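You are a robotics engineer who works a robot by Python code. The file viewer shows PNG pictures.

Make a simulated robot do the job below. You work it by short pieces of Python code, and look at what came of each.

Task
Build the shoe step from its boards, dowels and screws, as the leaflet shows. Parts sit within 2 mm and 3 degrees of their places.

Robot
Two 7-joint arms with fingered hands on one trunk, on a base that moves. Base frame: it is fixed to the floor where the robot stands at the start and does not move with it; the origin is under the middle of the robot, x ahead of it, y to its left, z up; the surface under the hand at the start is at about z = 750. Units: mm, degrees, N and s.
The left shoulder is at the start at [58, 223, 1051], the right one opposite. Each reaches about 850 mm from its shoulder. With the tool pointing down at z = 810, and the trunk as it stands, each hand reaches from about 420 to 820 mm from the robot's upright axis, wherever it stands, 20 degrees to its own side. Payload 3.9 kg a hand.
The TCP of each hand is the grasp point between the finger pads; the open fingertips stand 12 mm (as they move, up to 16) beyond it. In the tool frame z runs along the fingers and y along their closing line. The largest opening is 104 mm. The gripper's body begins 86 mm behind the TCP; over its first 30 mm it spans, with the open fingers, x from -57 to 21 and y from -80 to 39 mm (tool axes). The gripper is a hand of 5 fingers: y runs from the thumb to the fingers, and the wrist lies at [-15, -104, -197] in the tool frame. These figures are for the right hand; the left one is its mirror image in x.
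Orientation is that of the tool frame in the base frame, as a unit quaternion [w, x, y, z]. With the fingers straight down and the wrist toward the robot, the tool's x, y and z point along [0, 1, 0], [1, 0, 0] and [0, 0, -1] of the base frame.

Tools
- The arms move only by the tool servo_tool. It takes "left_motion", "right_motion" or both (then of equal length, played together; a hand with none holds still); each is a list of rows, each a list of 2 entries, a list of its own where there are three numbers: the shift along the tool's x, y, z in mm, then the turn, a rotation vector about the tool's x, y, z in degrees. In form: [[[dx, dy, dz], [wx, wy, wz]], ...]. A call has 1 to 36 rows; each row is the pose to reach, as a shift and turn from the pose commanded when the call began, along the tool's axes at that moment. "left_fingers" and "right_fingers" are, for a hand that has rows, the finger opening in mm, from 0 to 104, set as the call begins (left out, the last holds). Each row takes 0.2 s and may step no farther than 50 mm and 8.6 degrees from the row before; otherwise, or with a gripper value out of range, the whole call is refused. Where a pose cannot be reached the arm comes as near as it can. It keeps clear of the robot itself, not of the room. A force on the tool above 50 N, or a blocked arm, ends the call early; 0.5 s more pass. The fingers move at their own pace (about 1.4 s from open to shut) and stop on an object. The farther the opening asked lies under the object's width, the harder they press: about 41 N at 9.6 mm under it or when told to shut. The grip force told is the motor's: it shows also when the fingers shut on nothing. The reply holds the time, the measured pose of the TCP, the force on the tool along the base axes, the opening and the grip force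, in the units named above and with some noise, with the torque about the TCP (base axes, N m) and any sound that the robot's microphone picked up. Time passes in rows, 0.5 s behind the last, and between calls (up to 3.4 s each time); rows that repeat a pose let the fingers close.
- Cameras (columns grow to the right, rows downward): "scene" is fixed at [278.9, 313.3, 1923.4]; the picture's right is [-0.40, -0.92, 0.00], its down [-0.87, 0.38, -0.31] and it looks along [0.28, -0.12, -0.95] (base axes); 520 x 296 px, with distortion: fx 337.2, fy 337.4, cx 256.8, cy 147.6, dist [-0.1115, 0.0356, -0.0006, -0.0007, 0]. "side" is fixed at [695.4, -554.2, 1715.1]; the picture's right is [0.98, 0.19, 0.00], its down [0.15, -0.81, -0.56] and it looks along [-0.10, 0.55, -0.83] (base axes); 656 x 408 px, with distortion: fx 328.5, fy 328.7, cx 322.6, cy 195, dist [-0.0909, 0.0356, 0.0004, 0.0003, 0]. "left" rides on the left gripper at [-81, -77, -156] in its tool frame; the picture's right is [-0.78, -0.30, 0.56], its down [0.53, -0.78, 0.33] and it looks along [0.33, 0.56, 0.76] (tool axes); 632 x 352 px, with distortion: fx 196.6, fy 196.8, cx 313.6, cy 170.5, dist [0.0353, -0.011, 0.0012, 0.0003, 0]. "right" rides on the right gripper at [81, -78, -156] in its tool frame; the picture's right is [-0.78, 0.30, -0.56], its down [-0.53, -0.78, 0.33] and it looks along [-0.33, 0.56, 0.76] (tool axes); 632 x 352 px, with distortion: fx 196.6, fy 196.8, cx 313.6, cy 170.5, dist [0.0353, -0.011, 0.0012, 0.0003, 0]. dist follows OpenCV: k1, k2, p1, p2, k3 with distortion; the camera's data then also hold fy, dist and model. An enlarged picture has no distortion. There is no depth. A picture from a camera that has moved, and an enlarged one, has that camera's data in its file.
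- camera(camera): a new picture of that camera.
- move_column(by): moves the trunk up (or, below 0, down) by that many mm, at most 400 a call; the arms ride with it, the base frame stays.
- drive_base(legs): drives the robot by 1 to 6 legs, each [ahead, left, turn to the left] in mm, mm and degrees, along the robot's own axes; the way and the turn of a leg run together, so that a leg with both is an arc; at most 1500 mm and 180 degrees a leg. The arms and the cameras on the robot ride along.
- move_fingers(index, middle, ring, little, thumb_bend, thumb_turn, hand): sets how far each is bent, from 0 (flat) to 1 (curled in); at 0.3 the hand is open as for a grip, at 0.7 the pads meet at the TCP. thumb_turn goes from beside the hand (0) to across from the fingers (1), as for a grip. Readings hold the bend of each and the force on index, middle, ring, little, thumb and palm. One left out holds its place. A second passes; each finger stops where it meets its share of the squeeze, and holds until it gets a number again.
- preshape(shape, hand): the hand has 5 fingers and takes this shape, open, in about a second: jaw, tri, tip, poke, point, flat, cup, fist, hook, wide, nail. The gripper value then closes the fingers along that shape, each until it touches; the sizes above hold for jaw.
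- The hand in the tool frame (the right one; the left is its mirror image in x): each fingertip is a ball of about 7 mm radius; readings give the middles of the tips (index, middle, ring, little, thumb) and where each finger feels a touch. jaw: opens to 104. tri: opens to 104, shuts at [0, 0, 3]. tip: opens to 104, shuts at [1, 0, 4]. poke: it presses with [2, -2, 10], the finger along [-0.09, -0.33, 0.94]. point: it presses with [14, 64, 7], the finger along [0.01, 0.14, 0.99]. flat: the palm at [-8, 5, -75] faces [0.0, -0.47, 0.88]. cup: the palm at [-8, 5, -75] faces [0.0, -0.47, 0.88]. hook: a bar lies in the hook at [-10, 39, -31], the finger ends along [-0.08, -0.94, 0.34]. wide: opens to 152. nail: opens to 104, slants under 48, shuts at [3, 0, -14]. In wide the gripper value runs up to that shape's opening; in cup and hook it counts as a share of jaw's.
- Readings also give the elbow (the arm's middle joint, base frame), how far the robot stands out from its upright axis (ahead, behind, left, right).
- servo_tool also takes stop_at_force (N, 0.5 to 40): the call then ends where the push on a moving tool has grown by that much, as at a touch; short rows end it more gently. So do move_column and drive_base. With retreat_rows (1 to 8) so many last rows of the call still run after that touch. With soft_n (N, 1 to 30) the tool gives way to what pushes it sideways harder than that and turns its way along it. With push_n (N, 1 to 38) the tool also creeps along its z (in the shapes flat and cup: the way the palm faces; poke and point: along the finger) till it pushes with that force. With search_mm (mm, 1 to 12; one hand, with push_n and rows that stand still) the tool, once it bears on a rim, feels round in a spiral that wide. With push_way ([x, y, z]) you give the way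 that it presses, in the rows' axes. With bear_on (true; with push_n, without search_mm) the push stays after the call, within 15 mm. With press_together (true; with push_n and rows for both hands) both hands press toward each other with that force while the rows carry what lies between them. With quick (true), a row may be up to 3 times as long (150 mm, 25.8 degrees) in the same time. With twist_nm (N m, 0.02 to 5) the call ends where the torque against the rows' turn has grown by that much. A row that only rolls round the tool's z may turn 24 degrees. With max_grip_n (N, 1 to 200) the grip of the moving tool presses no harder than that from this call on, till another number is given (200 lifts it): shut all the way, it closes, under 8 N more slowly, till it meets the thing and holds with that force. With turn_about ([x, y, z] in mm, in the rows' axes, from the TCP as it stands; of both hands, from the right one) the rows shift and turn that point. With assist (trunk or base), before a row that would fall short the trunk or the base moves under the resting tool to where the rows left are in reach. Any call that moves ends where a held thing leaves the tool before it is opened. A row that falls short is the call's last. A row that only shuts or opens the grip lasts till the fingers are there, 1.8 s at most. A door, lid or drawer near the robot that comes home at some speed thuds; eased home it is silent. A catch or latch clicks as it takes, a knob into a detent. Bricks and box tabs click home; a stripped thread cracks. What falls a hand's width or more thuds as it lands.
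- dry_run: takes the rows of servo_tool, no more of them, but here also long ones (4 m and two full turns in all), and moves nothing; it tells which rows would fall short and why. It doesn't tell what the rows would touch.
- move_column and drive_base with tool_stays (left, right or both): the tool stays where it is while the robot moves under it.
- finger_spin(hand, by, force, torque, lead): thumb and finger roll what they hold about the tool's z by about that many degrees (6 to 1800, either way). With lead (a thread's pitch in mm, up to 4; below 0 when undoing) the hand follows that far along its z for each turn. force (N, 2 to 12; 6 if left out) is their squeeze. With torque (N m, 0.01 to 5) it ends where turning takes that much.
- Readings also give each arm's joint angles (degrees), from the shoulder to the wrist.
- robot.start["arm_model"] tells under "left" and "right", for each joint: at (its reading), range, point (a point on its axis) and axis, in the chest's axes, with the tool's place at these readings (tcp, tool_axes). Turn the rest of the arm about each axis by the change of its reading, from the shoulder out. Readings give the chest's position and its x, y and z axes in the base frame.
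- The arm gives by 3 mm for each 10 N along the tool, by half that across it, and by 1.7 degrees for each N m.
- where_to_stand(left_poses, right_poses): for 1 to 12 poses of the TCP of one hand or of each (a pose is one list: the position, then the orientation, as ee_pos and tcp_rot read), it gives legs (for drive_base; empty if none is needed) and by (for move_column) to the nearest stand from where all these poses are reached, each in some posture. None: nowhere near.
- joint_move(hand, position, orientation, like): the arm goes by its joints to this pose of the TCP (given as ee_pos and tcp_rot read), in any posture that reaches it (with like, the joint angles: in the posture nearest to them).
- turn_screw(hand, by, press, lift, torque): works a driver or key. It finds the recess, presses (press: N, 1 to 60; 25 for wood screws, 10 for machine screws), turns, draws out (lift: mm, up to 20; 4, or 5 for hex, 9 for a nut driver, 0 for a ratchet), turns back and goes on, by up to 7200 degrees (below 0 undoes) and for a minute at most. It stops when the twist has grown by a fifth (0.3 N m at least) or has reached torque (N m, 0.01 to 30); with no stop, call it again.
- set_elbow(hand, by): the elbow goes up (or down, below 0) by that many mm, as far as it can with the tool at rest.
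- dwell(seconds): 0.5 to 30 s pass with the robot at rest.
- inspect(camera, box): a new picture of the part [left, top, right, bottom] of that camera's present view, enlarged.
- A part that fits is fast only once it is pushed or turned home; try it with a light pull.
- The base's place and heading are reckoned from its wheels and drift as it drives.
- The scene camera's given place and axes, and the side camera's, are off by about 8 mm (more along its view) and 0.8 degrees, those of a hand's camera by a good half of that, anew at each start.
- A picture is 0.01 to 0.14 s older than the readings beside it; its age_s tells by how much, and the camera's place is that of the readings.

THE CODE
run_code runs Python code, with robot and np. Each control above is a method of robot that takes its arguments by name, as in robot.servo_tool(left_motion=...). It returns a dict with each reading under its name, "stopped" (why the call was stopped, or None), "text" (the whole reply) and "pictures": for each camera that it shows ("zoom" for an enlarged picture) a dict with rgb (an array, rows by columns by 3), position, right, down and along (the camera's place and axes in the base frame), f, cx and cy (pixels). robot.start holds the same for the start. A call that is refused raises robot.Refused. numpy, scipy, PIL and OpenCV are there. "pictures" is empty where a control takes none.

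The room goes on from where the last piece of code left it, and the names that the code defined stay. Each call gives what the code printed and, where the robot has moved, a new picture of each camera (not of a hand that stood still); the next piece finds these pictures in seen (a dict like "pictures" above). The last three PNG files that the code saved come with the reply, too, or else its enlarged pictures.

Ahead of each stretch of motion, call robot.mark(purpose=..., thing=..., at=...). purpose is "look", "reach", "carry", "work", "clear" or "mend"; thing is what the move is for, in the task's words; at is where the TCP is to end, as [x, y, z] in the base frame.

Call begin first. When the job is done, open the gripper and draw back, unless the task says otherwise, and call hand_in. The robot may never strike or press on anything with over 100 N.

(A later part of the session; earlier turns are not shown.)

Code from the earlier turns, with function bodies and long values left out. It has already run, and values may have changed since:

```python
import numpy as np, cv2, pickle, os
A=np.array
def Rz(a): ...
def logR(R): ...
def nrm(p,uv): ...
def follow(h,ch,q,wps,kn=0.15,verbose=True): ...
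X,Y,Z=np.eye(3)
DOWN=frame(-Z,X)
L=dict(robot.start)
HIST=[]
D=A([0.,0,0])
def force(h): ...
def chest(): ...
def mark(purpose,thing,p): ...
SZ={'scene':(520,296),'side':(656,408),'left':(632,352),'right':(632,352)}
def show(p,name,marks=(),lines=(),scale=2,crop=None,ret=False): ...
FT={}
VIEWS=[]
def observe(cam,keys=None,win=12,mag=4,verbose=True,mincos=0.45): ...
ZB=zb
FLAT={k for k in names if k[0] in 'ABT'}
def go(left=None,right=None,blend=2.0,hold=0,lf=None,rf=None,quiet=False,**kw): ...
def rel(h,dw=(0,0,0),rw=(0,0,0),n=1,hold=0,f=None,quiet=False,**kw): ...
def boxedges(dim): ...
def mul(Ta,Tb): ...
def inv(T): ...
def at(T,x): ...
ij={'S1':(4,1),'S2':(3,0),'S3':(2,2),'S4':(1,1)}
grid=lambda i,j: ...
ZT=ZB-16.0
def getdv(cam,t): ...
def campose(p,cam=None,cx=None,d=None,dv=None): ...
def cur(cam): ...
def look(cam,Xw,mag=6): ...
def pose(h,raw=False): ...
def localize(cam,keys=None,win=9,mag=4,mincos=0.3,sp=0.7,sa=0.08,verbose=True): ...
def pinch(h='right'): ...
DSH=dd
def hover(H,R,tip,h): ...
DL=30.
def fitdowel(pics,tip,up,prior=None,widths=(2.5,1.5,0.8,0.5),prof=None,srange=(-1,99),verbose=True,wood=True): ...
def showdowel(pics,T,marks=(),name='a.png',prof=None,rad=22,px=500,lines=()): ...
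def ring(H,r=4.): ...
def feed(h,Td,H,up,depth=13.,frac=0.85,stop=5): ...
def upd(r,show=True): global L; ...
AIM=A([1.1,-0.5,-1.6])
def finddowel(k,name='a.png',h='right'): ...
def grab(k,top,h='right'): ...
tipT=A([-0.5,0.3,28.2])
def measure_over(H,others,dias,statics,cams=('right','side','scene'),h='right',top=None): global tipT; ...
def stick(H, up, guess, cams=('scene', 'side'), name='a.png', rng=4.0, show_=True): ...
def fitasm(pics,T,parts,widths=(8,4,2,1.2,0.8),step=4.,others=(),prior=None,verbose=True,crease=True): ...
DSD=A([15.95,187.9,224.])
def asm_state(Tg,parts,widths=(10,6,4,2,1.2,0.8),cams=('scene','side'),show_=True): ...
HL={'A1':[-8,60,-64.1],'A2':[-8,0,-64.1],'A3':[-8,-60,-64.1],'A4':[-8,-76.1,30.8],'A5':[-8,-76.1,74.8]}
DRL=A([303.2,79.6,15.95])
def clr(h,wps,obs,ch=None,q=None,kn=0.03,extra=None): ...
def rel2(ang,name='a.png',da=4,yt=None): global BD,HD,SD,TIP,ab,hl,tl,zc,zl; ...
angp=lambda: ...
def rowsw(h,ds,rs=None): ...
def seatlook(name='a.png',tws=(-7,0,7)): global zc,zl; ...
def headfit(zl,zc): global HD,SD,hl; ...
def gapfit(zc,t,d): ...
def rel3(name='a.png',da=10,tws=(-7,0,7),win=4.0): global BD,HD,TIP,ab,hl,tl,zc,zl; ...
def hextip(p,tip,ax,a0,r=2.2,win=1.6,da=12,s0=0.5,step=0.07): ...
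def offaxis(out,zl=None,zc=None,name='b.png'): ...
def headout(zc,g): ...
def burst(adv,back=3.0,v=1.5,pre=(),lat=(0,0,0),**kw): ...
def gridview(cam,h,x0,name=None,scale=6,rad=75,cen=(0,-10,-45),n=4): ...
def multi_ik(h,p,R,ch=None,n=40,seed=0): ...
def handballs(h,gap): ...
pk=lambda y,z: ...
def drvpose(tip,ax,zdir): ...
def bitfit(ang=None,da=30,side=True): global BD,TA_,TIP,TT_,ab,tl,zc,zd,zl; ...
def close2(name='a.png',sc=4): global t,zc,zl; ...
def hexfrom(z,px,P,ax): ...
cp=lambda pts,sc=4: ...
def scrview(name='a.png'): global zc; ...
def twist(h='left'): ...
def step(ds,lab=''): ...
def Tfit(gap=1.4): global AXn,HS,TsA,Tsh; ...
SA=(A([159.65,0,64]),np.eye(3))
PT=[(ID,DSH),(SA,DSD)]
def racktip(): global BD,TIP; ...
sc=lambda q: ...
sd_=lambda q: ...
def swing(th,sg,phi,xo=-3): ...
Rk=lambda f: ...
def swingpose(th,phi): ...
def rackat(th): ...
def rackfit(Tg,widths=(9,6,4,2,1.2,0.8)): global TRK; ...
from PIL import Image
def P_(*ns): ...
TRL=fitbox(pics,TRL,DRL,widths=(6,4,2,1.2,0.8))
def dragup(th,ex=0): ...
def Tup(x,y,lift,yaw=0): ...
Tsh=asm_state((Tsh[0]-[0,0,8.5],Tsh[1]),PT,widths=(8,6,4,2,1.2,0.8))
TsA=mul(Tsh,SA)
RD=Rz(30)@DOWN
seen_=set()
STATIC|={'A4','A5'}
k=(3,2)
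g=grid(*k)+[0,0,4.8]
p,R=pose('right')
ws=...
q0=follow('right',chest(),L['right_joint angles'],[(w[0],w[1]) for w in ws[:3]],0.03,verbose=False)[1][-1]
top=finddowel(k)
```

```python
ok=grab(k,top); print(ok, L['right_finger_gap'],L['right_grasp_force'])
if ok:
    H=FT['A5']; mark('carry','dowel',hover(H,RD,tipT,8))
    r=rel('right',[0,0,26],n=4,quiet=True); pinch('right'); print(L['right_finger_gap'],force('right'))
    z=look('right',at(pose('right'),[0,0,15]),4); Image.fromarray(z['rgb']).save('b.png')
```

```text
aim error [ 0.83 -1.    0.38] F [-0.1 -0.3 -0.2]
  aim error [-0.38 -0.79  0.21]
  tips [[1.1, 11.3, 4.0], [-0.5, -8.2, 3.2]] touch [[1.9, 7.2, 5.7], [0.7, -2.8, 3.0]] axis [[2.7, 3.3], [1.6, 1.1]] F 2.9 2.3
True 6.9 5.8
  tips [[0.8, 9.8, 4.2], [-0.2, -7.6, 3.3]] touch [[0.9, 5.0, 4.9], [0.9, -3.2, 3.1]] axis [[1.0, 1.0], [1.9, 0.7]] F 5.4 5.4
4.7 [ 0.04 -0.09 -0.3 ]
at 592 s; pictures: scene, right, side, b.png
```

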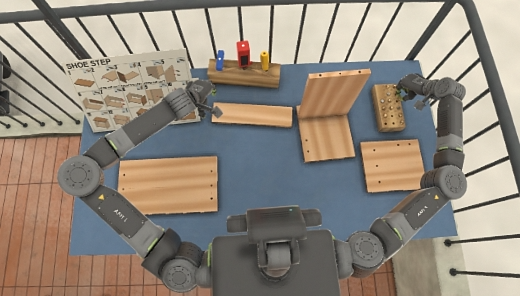

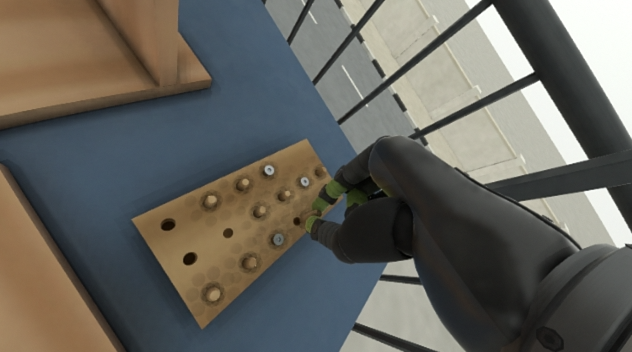

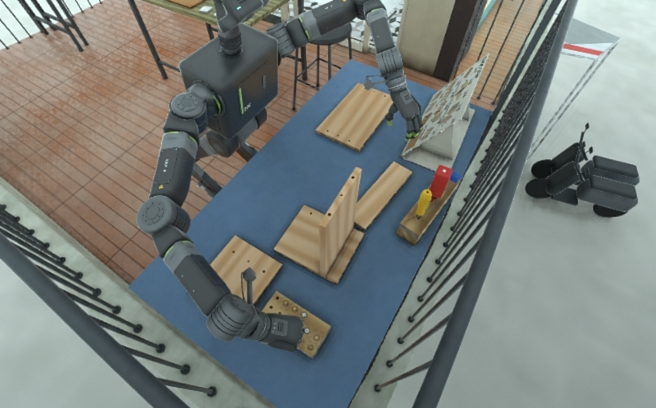

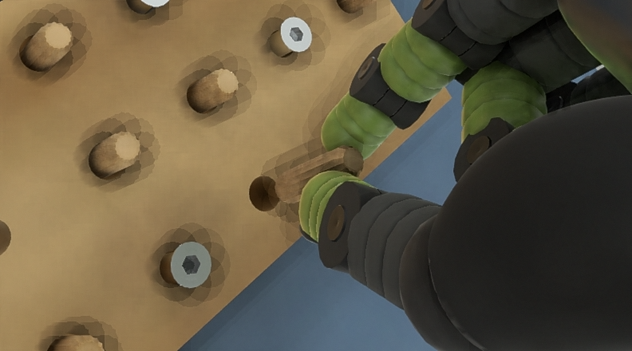

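```python
def tipshape(h='right'):
    m=A([1 if h=='right' else -1,1,1]); B=[([0,12,4],8),([0,-10,3],8),([6,36,-35],9),([0,-35,-52],12),([0,-21,-20],10),([0,-28,-85],17)]+[([x,31,-79],10) for x in (10,-11,-28,-45)]+[([x,34,-42],10) for x in (-11,-28,-43)]
    return lambda P:[(at(P,A(c)*m),r) for c,r in B]
p,R=pose('right'); H=FT['A5']; hv=hover(H,RD,tipT,8)
ws=[(p+[0,0,22],R,14),(A([560,-40,865]),RD),(hv+[5,-30,35],RD),(hv,RD,12)]
clr('right',ws,{'shelf':(Tsh,DSH)},extra=tipshape())
r=go(right=ws,hold=3)
Td=measure_over(H,[FT['A4'],H],[8.05,8.05],['S1','S2','S3','B1','B2','B3','B4','B5'])
```

```text
err 0.0 marg 13 {'shelf': 42} rail 100 end [ 67  62 -70 131  51 -64  41]
t=596.2 stopped=None | right joints allow a turn about the tool's z of: [120.0, -210.0] | stops so far: 1, the hardest at 52 N
  R [505.9 193.9 802.9] z [-0.    0.01 -1.  ] y [ 0.86  0.51 -0.  ] F [ 0.8  0.2 -0.3] M [ 0.   -0.01  0.  ] gap 4.8 grip 6.0 q [ 73  63 -77 132  51 -61  43]
no features
  tips [[1.0, 8.5, 3.9], [0.5, -8.3, 2.8]] touch [[0.8, 4.5, 3.6], [0.9, -3.3, 2.8]] axis [[0.6, 0.5], [1.2, 0.7]] F 4.8 4.8
dowel tip [503.44 194.18 777.45] up [-0.03  0.05  1.  ] sd [0.12 0.06 0.23 0.17 0.18] [('right', 71, 53), ('scene', 49, 21)]
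  tip in tool [ 1.3 -1.9 25.5] top [ 3.2 -1.8 -4.4] hole-tip [  4.44   0.93 -11.93]
at 596 s; pictures: scene, right, side, a.png
```

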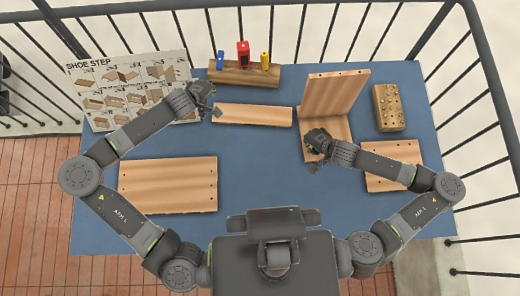

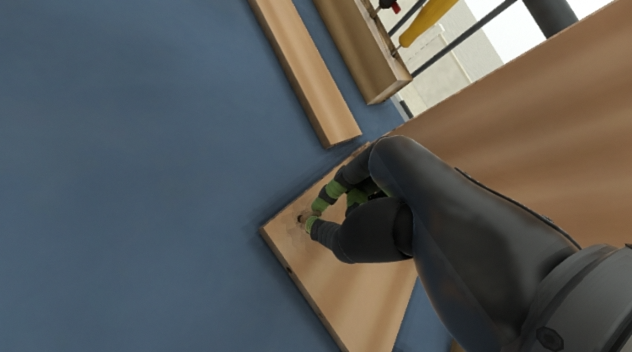

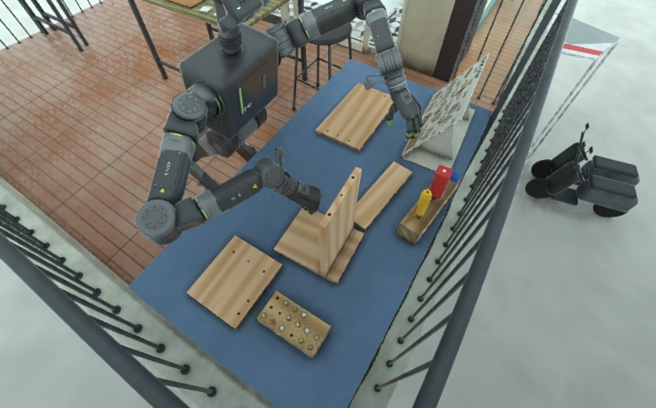

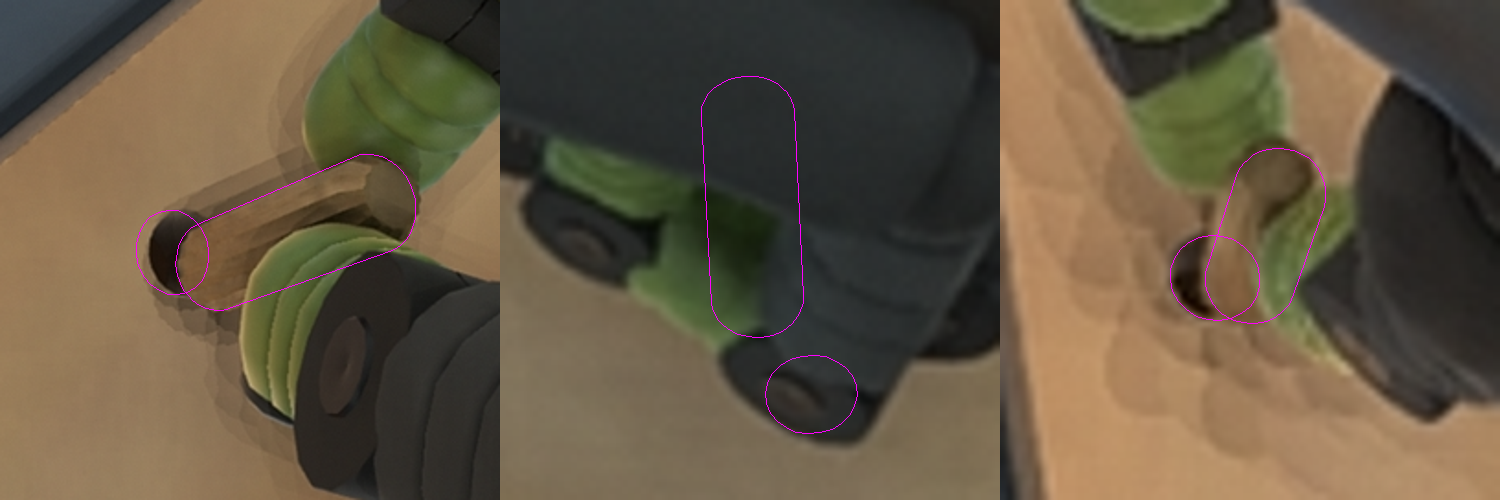

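```python
P_('_campose0','campose','getdv','pose','r2w','look','cur','nrm','pj','mount','showdowel')
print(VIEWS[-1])
```

```text
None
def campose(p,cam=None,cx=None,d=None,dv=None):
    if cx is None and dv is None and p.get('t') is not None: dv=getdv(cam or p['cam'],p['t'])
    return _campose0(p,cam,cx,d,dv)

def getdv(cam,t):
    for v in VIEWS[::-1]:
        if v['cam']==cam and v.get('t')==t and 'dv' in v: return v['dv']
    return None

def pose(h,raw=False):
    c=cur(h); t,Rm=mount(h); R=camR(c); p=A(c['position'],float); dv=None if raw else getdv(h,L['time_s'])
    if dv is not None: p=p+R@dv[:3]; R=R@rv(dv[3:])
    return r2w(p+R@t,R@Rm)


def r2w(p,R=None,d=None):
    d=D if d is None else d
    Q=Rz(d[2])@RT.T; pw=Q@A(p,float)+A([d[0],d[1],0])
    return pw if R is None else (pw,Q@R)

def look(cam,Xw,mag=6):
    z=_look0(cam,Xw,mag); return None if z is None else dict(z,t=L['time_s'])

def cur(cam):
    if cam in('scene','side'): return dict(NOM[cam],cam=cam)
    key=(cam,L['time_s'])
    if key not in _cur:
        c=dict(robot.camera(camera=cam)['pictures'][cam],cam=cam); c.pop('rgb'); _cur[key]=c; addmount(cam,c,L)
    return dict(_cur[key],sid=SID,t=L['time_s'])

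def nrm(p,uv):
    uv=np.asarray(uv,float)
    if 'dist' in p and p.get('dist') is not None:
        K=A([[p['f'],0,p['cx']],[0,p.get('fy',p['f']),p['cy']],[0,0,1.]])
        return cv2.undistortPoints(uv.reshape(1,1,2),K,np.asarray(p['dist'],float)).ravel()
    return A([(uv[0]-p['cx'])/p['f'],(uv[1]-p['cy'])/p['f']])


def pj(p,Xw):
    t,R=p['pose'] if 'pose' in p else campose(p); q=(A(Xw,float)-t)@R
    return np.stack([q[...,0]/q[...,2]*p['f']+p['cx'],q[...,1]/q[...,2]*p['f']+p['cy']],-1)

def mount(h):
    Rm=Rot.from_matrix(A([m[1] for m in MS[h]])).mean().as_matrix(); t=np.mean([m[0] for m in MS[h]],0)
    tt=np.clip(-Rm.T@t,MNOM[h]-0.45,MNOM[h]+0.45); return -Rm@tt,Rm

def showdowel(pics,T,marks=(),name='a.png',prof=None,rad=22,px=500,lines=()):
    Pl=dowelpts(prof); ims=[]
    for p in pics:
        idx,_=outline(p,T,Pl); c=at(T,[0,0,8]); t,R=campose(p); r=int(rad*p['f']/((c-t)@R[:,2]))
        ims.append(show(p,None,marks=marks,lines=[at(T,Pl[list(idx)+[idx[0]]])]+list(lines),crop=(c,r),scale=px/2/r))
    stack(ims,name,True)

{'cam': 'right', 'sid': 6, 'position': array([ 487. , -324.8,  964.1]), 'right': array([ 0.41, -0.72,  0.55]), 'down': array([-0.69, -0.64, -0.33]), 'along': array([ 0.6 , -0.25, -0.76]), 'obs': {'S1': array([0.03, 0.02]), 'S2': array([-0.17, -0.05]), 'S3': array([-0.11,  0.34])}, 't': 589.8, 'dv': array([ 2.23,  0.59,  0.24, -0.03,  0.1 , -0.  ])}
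at 596 s; pictures: none, as the robot has not moved
```

```python
DVX={}
_getdv0=getdv
def getdv(cam,t):
    if (cam,t) in DVX: return DVX[(cam,t)]
    return _getdv0(cam,t)
def tiles(cam,mag=3,sel=None):
    c=cur(cam); t,R=campose(c); W,Hh=SZ[cam]; out=[]
    for j in range(mag):
        for i in range(mag):
            if sel is not None and (i,j) not in sel: continue
            u,v=(i+.5)*W/mag,(j+.5)*Hh/mag; d=R@A([*nrm(c,(u,v)),1]); z=look(cam,t+300*d,mag)
            if z is not None: out.append(z)
    return out
def locedges(cam,boxes,widths=(4,2.5,1.5,0.8,0.6),sp=1.5,sa=0.15,sel=None,name='b.png',mag=3):
    DVX[(cam,L['time_s'])]=np.zeros(6)
    pics=tiles(cam,mag,sel); c0,Rc=campose(cur(cam)); T0=(c0,np.eye(3)); parts=[(mul(inv(T0),T),d) for T,d in boxes]
    T1=fitasm(pics,T0,parts,widths=widths,step=3.,prior=lambda t,R:np.concatenate([(t-c0)/sp,logR(R)/sa])*2)
    M_=mul(T0,inv(T1)); c1,R1=mul(M_,(c0,Rc)); dv=np.concatenate([Rc.T@(c1-c0),logR(Rc.T@R1)]); DVX[(cam,L['time_s'])]=dv; print('  dv',dv.round(2))
    if name:
        for p_ in pics: p_.pop('pose',None)
        ims=[]
        for p_ in pics:
            ls=[]
            for T,d in boxes:
                for a,b,n1,n2 in boxedges(d):
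                    v=(c1-T[0])@T[1]-(a+b)/2
                    if max(v@n1,v@n2)>0:
                        P=at(T,a+(b-a)*np.linspace(0,1,12)[:,None]); P=P[(P-c1)@campose(p_)[1][:,2]>30]
                        if len(P)>1: ls.append(list(P))
            ims.append(show(p_,None,lines=ls,scale=0.8))
        n=3; rows=[ims[i:i+n] for i in range(0,len(ims),n)]; w_,h_=ims[0].size; im=Image.new('RGB',(w_*n,h_*len(rows)))
        for j,rw in enumerate(rows):
            for i,x in enumerate(rw): im.paste(x,(i*w_,j*h_))
        im.save(name)
    return dv
Tsh=asm_state(Tsh,PT,widths=(3,2,1.2,0.8),show_=False); TsA=mul(Tsh,SA); print(at(TsA,HL['A5'])-FT['A5'])
BX=[(Tsh,DSH),(TsA,DSD),(TRL,DRL)]
locedges('right',BX,sel=[(0,0),(1,0),(2,0),(0,1),(1,1),(2,1),(1,2)])
def measure_dowel(H,cams=('right','scene'),h='right'):
    p,R=pose(h); tp=at((p,R),tipT); zs=[look(c,tp,6) for c in cams]
    ax=pinch(h); tp_=A(L[h+'_fingertips']); xy=np.mean(list(ax)+[(tp_[0,:2]+tp_[4,:2])/2],0); g0=at((p,R),[xy[0],xy[1],3.6])
    Td=fitdowel(zs,tp,-R[:,2],widths=(3.5,2.5,1.5,0.8,0.5),prior=lambda t:(at(t,[0,0,DL-5.3])-g0)/A([0.9,0.9,0.7]))
    print('  tip in tool',at(inv((p,R)),Td[0]).round(1),'top',at(inv((p,R)),at(Td,[0,0,DL])).round(1),'hole-tip',(H-Td[0]).round(2))
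    showdowel(zs,Td,lines=[ring(H)]); return Td
Td=measure_dowel(H)
```

```text
asm [650.61 126.25 918.15] sd [0.01 0.01 0.02 0.01 0.   0.01] [('scene', 502, 464), ('side', 561, 416)]
[0.34 0.22 0.95]
asm [403.06 229.33 948.73] sd [0.06 0.06 0.13 0.01 0.02 0.01] [('right', 0, 0), ('right', 211, 144), ('right', 84, 67), ('right', 0, 0), ('right', 243, 203), ('right', 0, 0), ('right', 128, 123)]
  dv [ 1.14 -1.92 -0.44 -0.35 -0.43  0.15]
  tips [[1.0, 8.5, 3.9], [0.5, -8.3, 2.8]] touch [[0.8, 4.5, 3.6], [0.9, -3.3, 2.8]] axis [[0.6, 0.5], [1.2, 0.7]] F 4.8 4.8
dowel tip [504.14 194.51 775.72] up [-0.    0.05  1.  ] sd [0.12 0.06 0.22 0.13 0.17] [('right', 71, 54), ('scene', 51, 35)]
  tip in tool [ 0.2 -1.1 27.8] top [ 1.9 -0.7 -2.1] hole-tip [  3.75   0.6  -10.2 ]
at 596 s; pictures: b.png, a.png
```

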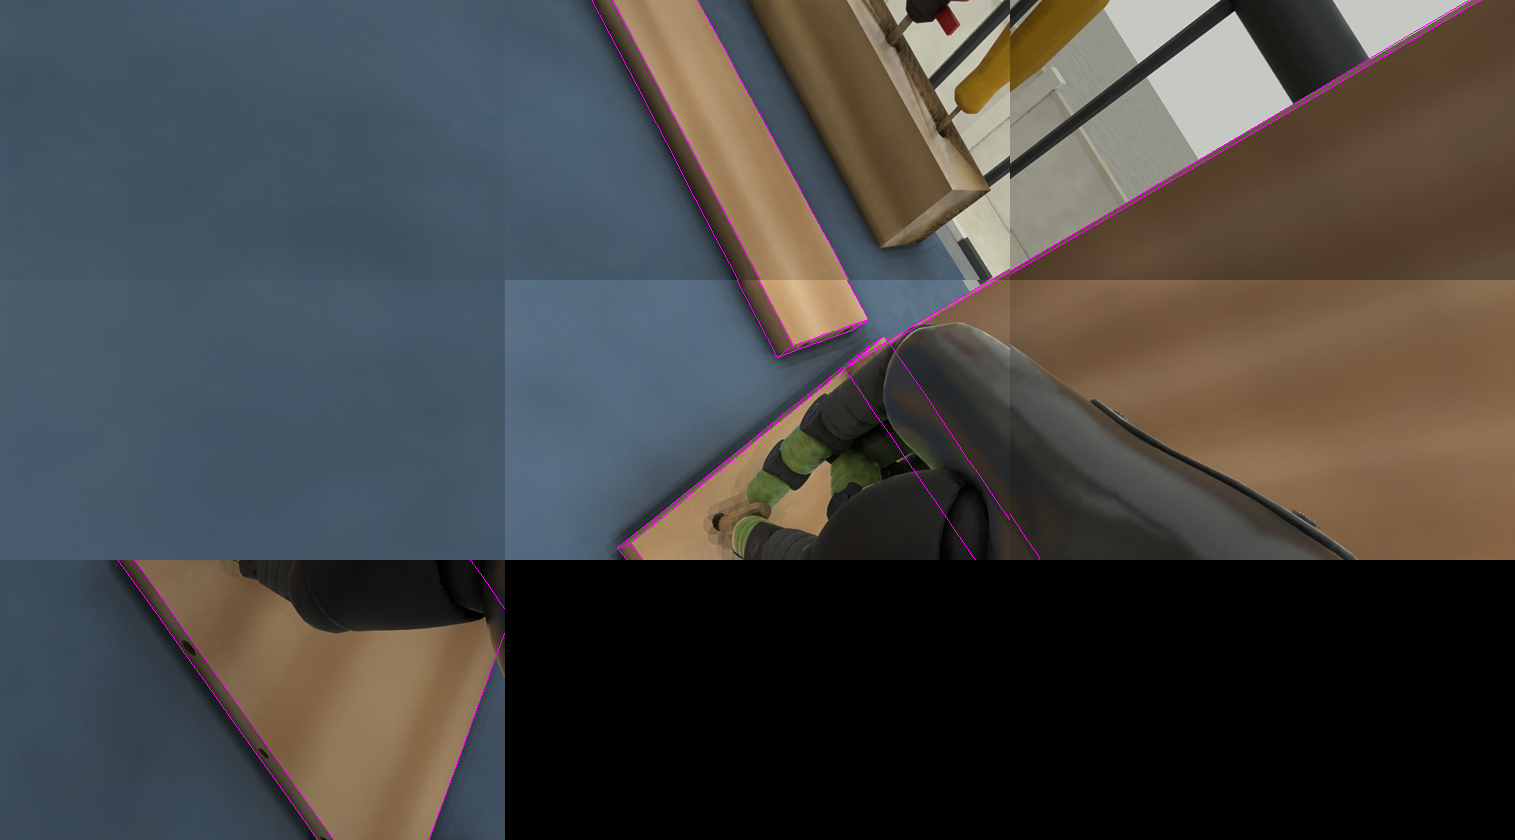

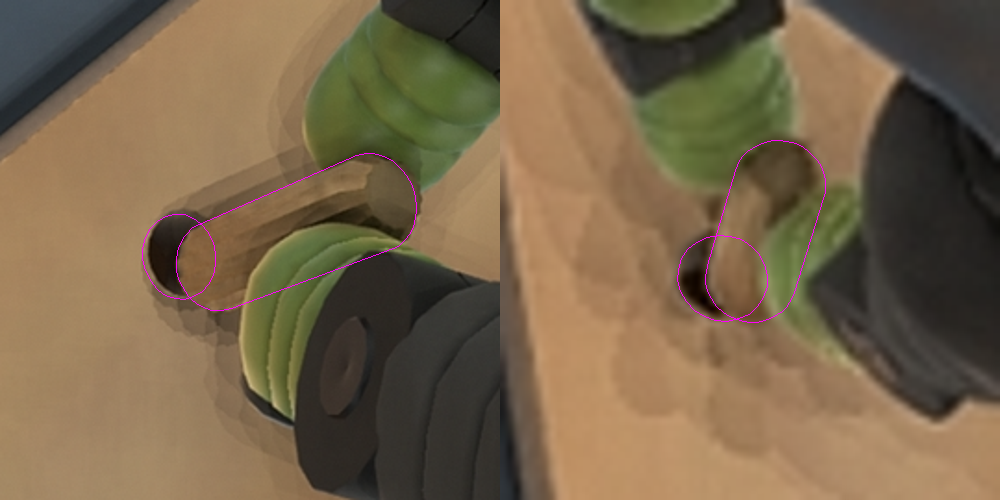

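```python
print(ZT,ZB)
for k_ in ('A4','A5'): FT[k_][2]=766.3
H=FT['A5']; mark('work','dowel',H+[0,0,20])
r=feed('right',Td,H,Z,depth=8,stop=2.5)
def dowel_in(H,h='right',cams=('right','scene'),boxes=None,sel=None):
    locedges(h,boxes or BX,sel=sel,name=None); p,R=pose(h); tp=at((p,R),tipT); print('  tip by pose',(tp-H).round(1),'F',force(h).round(1)); pinch(h)
    zs=[look(c,H+[0,0,10],6) for c in cams]; showdowel(zs,(A([H[0],H[1],tp[2]]),np.eye(3)),lines=[ring(H)])
dowel_in(H)
```

```text
749.5673292438979 766.1366637685843
t=598.1 stopped=stopped in row 7 (right hand): the force on the tool changed by as much as was asked; the commanded pose now lies on the row's line, as far along as the tool got | right joints allow a turn about the tool's z of: [120.0, -210.0] | stops so far: 1, the hardest at 52 N | stopped in row 7 (right hand): the force on the tool changed by as much as was asked; the commanded pose now lies on the row's line, as far along as the tool got
  R [509.  195.1 790.5] z [-0.    0.04 -1.  ] y [0.86 0.51 0.02] F [-1.4  0.8 -0.9] M [-0.04  0.01  0.01] gap 4.7 grip 5.9 q [ 71  64 -77 130  50 -57  43]
asm [405.48 226.44 936.87] sd [0.06 0.07 0.15 0.01 0.03 0.01] [('right', 0, 0), ('right', 215, 212), ('right', 40, 40), ('right', 0, 0), ('right', 207, 167), ('right', 0, 0), ('right', 0, 0), ('right', 99, 98), ('right', 6, 6)]
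  dv [ 2.93 -1.06 -0.62 -0.33 -0.35  0.19]
  tip by pose [ 1.8  0.1 -2.5] F [-1.4  0.8 -0.9]
  tips [[1.0, 8.5, 3.9], [0.9, -9.4, 2.5]] touch [[1.3, 4.2, 4.7], [1.0, -3.9, 3.1]] axis [[1.6, 0.2], [1.1, 0.1]] F 4.6 5.8
at 598 s; pictures: scene, right, side, a.png
```

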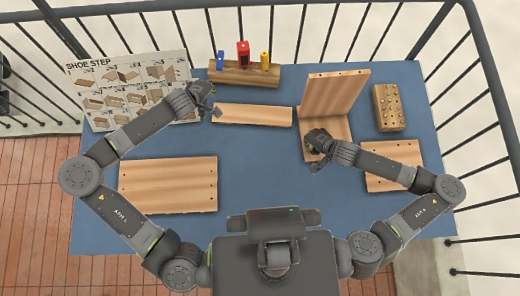

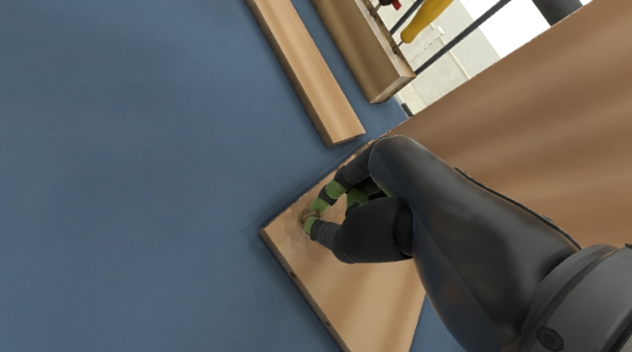

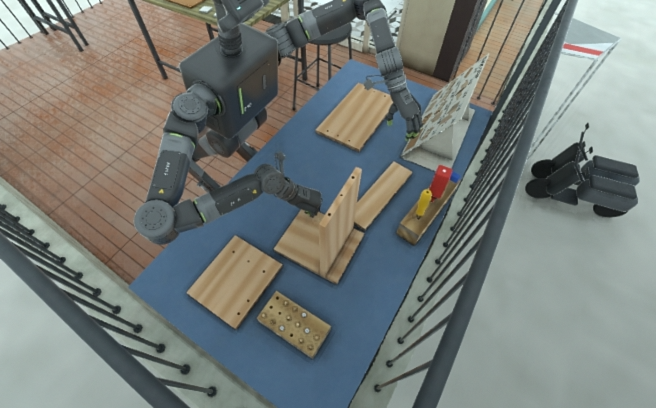

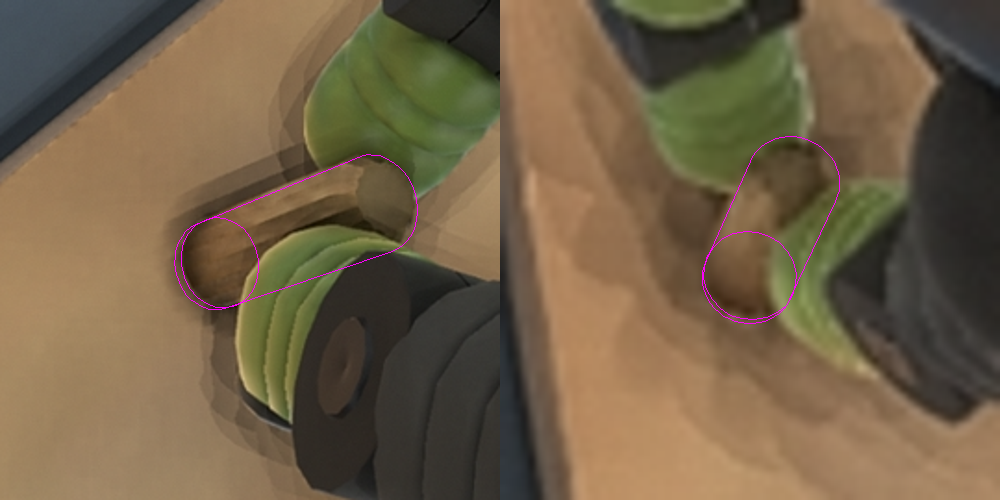

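```python
r=rel('right',[-1.3,0.5,-6],n=3,stop_at_force=3.0)
dowel_in(H)
```

```text
t=599.7 stopped=stopped in row 3 (right hand): the force on the tool changed by as much as was asked; the commanded pose now lies on the row's line, as far along as the tool got | right joints allow a turn about the tool's z of: [120.0, -210.0] | stops so far: 1, the hardest at 52 N | stopped in row 3 (right hand): the force on the tool changed by as much as was asked; the commanded pose now lies on the row's line, as far along as the tool got
  R [507.6 193.9 787.5] z [-0.    0.04 -1.  ] y [0.86 0.5  0.02] F [ 0.2 -0.1  1.2] M [0.01 0.01 0.01] gap 3.4 grip 6.1 q [ 70  64 -77 130  50 -56  43]
asm [403.64 225.14 934.79] sd [0.06 0.08 0.14 0.01 0.03 0.01] [('right', 0, 0), ('right', 215, 210), ('right', 40, 40), ('right', 0, 0), ('right', 204, 173), ('right', 0, 0), ('right', 0, 0), ('right', 95, 94), ('right', 8, 7)]
  dv [ 2.43 -1.15  0.42 -0.25 -0.4   0.11]
  tip by pose [ 0.9 -0.5 -6.5] F [ 0.2 -0.1  1.2]
  tips [[0.8, 10.2, 3.8], [0.8, -9.5, 3.7]] touch [[1.1, 5.2, 3.6], [1.8, -2.8, 3.0]] axis [[1.3, 1.2], [2.4, 1.2]] F 5.9 5.1
at 600 s; pictures: scene, right, side, a.png
```

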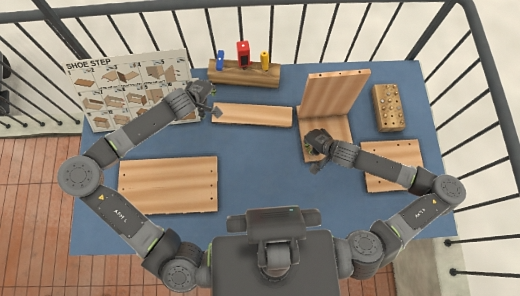

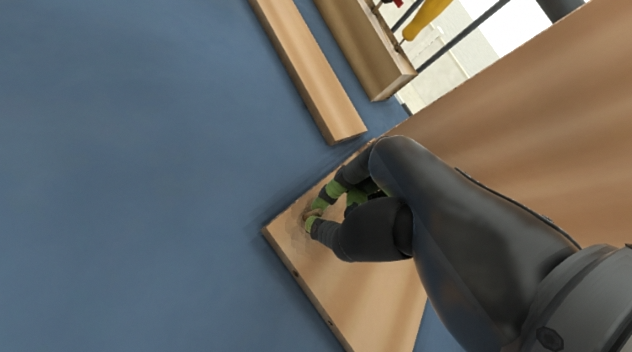

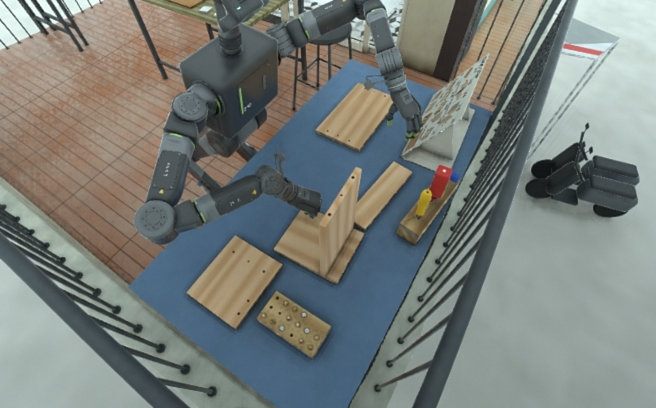

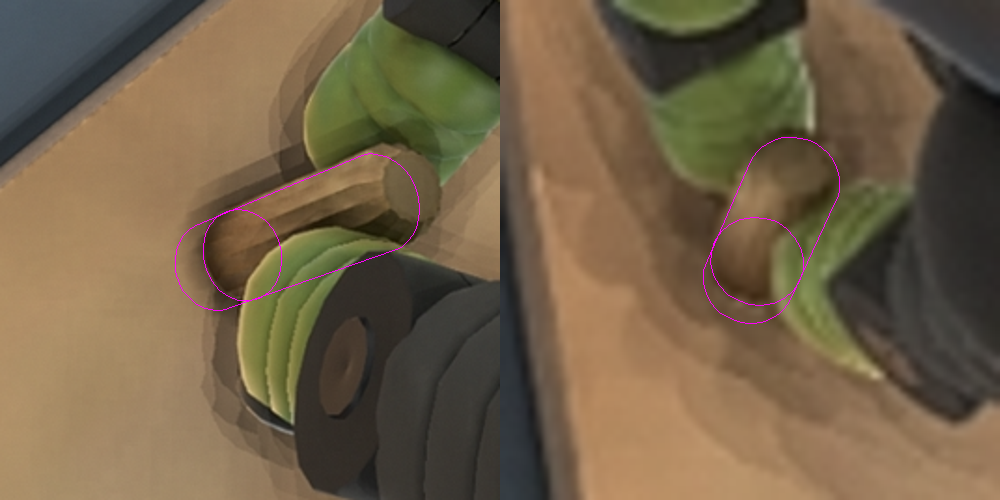

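```python
k=(3,1); g=grid(*k)+[0,0,4.8]; p,R=pose('right')
ws=[(p+[0,0,1],R,0.5),(p+[0,0,24],R,12),(A([520,150,850]),RD),(A([560,-40,868]),RD),(g+[-10,8,50],RD),(g+[0,0,21],RD,12)]
clr('right',ws,{'shelf':(Tsh,DSH)},extra=tipshape())
mark('reach','dowel',g)
r=go(right=ws,rf=18,hold=3)
s5=stick(FT['A5'],Z,26,name='b.png')
localize('right',keys=['S1','S2','S3']); top=finddowel(k); print(at(inv(pose('right')),top))
```

```text
err 0.0 marg 13 {'shelf': 41} rail 128 end [ 78  62 -63  57 101 -63 -42]
t=604.8 stopped=None | right joints allow a turn about the tool's z of: [160.0, -30.0] | stops so far: 1, the hardest at 52 N
  R [ 678.7 -129.9  830.7] z [ 0.  0. -1.] y [0.86 0.5  0.  ] F [-1.  -0.1  0. ] M [0.02 0.01 0.  ] gap 16.6 grip 0.0 q [ 79  63 -66  58 103 -62 -42]
  sticks out 25.4 [23.4, 26.1]
  loc right ['S2', 'S3'] dv [ 0.64  0.61  0.55 -0.02  0.04  0.01] rms 0.03 max 0.05
  dowel (3, 1) top off [0.04 0.27 0.01] up [-0.03  0.01  1.  ]
[ 0.2   0.2  20.19]
at 605 s; pictures: scene, right, side, b.png, a.png
```

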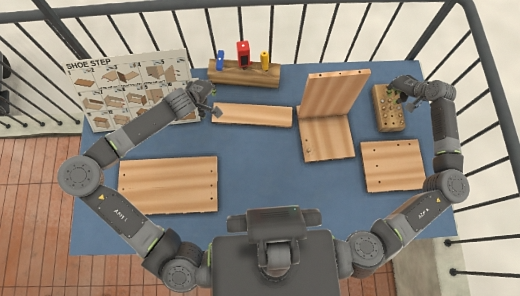

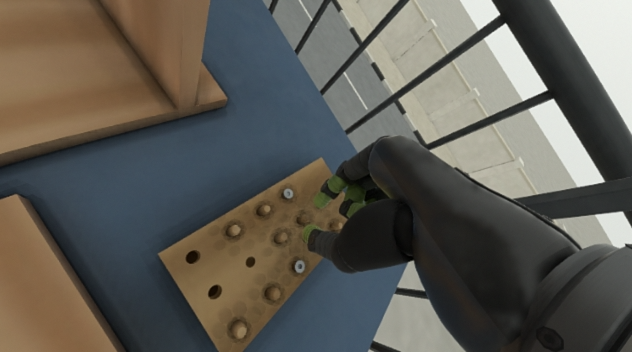

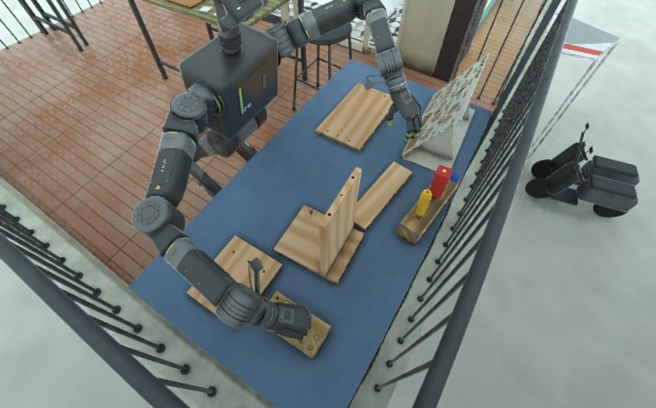

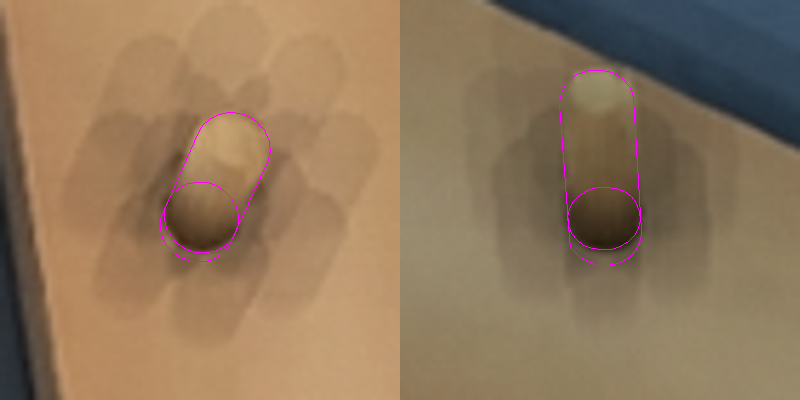

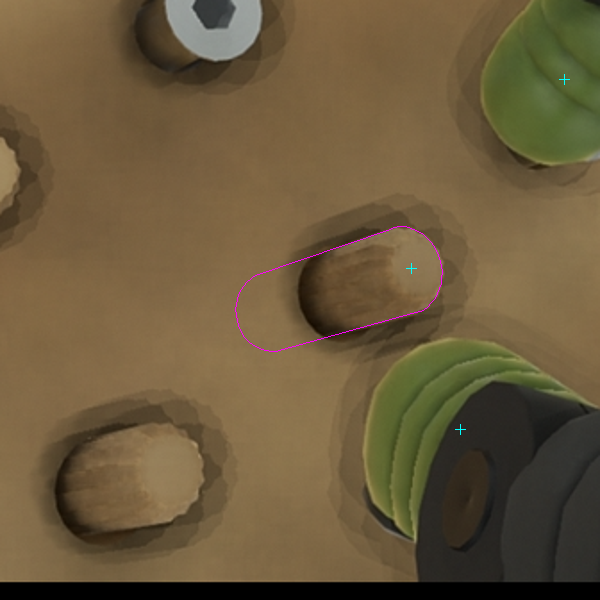

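```python
ok=grab(k,top); print(ok, L['right_finger_gap'],L['right_grasp_force'])
if ok:
    H=FT['A4']; hv=hover(H,RD,tipT,8)+[2,0.5,0]; mark('carry','dowel',hv)
    p,R=pose('right',True)
    ws=[(p+[0,0,24],R,7),(p+[0,0,46],R,16),(A([570,-40,868]),RD),(hv+[2,-40,40],RD),(hv+[0,0,12],RD,20),(hv,RD,10)]
    clr('right',ws,{'shelf':(Tsh,DSH)},extra=tipshape())
    r=go(right=ws,hold=3)
    locedges('right',BX); Td=measure_dowel(H)
```

```text
aim error [ 0.27 -0.5   0.42] F [-0.8 -0.2  1.5]
  tips [[0.9, 7.4, 5.7], [0.0, -10.9, 3.9]] touch [[2.2, 2.5, 4.2], [1.8, -8.0, 4.8]] axis [[3.2, -1.4], [3.9, -4.6]] F 7.1 7.4
True 0.0 6.3
  err 0.0 marg 22 {'shelf': 21} rail 128 end [ 69  57 -69 122  54 -63  36]
t=612.1 stopped=None | right joints allow a turn about the tool's z of: [130.0, -200.0] | stops so far: 1, the hardest at 52 N
  R [551.4 197.4 802.1] z [-0. -0. -1.] y [ 0.87  0.5  -0.  ] F [ 0.  -0.1 -0.5] M [0.05 0.04 0.02] gap 2.2 grip 3.2 q [ 75  58 -76 122  54 -61  38]
asm [446.92 237.12 946.75] sd [0.09 0.05 0.12 0.01 0.03 0.01] [('right', 0, 0), ('right', 187, 183), ('right', 68, 68), ('right', 0, 0), ('right', 301, 259), ('right', 0, 0), ('right', 0, 0), ('right', 84, 82), ('right', 0, 0)]
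  dv [ 3.72 -0.67  0.15 -0.18 -0.33  0.08]
  tips [[1.2, 9.0, 4.0], [0.9, -10.4, 3.2]] touch [[2.3, 3.6, 4.7], [1.8, -3.8, 3.4]] axis [[3.1, -0.3], [2.3, 0.2]] F 3.2 3.2
dowel tip [550.91 197.52 777.03] up [-0.07  0.04  1.  ] sd [0.11 0.06 0.23 0.13 0.16] [('right', 69, 52), ('scene', 55, 32)]
  tip in tool [ 2.2 -1.  26.5] top [ 4.3 -2.5 -3.4] hole-tip [  0.93  -0.12 -10.73]
at 612 s; pictures: scene, right, side, b.png, a.png
```

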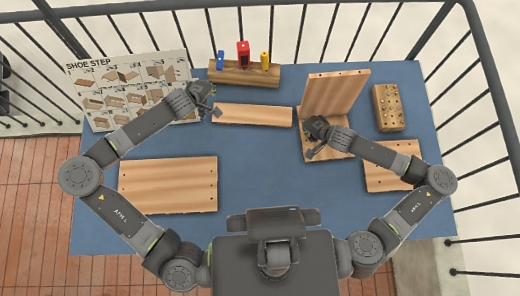

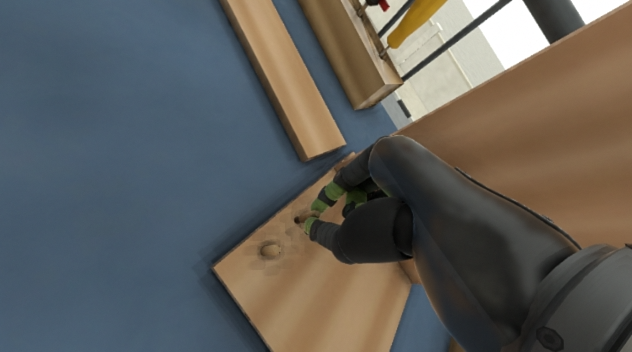

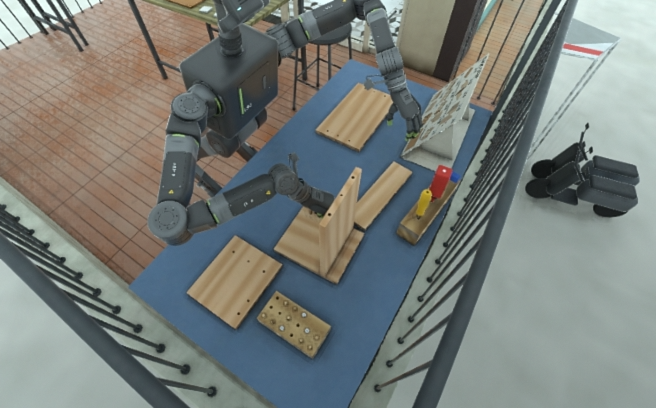

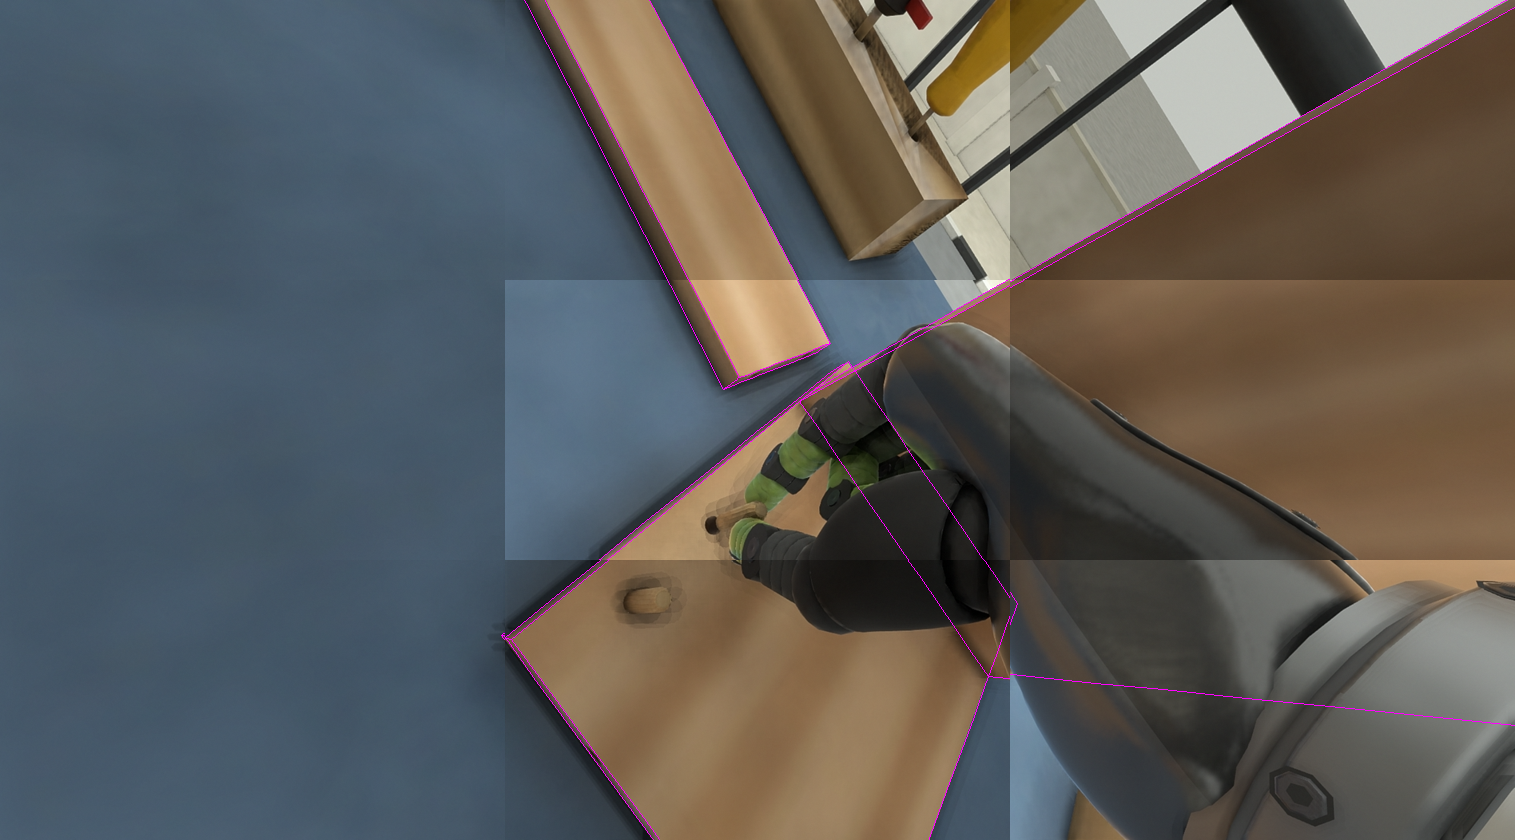

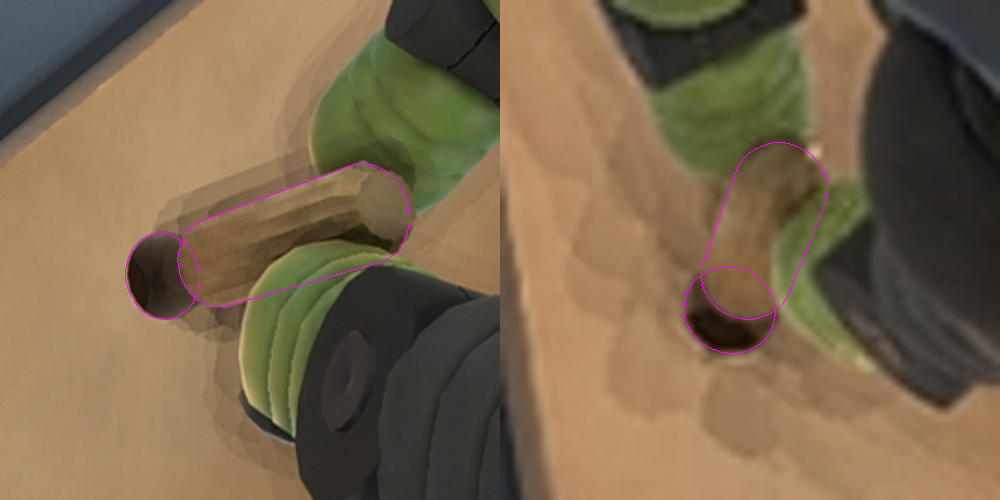

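```python
mark('work','dowel',H+[0,0,20])
tipT_n=at(inv(pose('right')),Td[0])
r=feed('right',Td,H,Z,depth=7,stop=3.0,frac=0.8)
locedges('right',BX,name=None); p,R=pose('right'); print('tip by pose',(at((p,R),tipT_n)-H).round(1)); pinch('right')
zs=[look(c,H+[0,0,10],6) for c in ('right','scene')]; showdowel(zs,(H-[0,0,4],np.eye(3)),lines=[ring(H)])
```

```text
t=614.3 stopped=stopped in row 7 (right hand): the force on the tool changed by as much as was asked; the commanded pose now lies on the row's line, as far along as the tool got | right joints allow a turn about the tool's z of: [130.0, -200.0] | stops so far: 1, the hardest at 52 N | stopped in row 7 (right hand): the force on the tool changed by as much as was asked; the commanded pose now lies on the row's line, as far along as the tool got
  R [555.3 195.2 787. ] z [-0.05  0.03 -1.  ] y [ 0.86  0.5  -0.03] F [ 1.9 -2.2 -0.2] M [-0.02 -0.02  0.03] gap 2.3 grip 4.4 q [ 74  58 -77 118  58 -58  36]
asm [458.55 229.85 939.65] sd [0.09 0.06 0.11 0.01 0.03 0.01] [('right', 0, 0), ('right', 180, 130), ('right', 62, 50), ('right', 0, 0), ('right', 224, 174), ('right', 0, 0), ('right', 0, 0), ('right', 48, 48), ('right', 6, 6)]
  dv [ 2.62 -0.42  1.41 -0.33 -0.33  0.16]
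tip by pose [ 1.3 -1.4 -6. ]
  tips [[2.1, 6.8, 4.2], [-1.0, -8.6, 2.5]] touch [[4.0, 2.7, 3.7], [3.2, -3.8, 3.4]] axis [[5.7, -0.9], [5.8, -0.8]] F 2.8 3.5
at 614 s; pictures: scene, right, side, a.png
```

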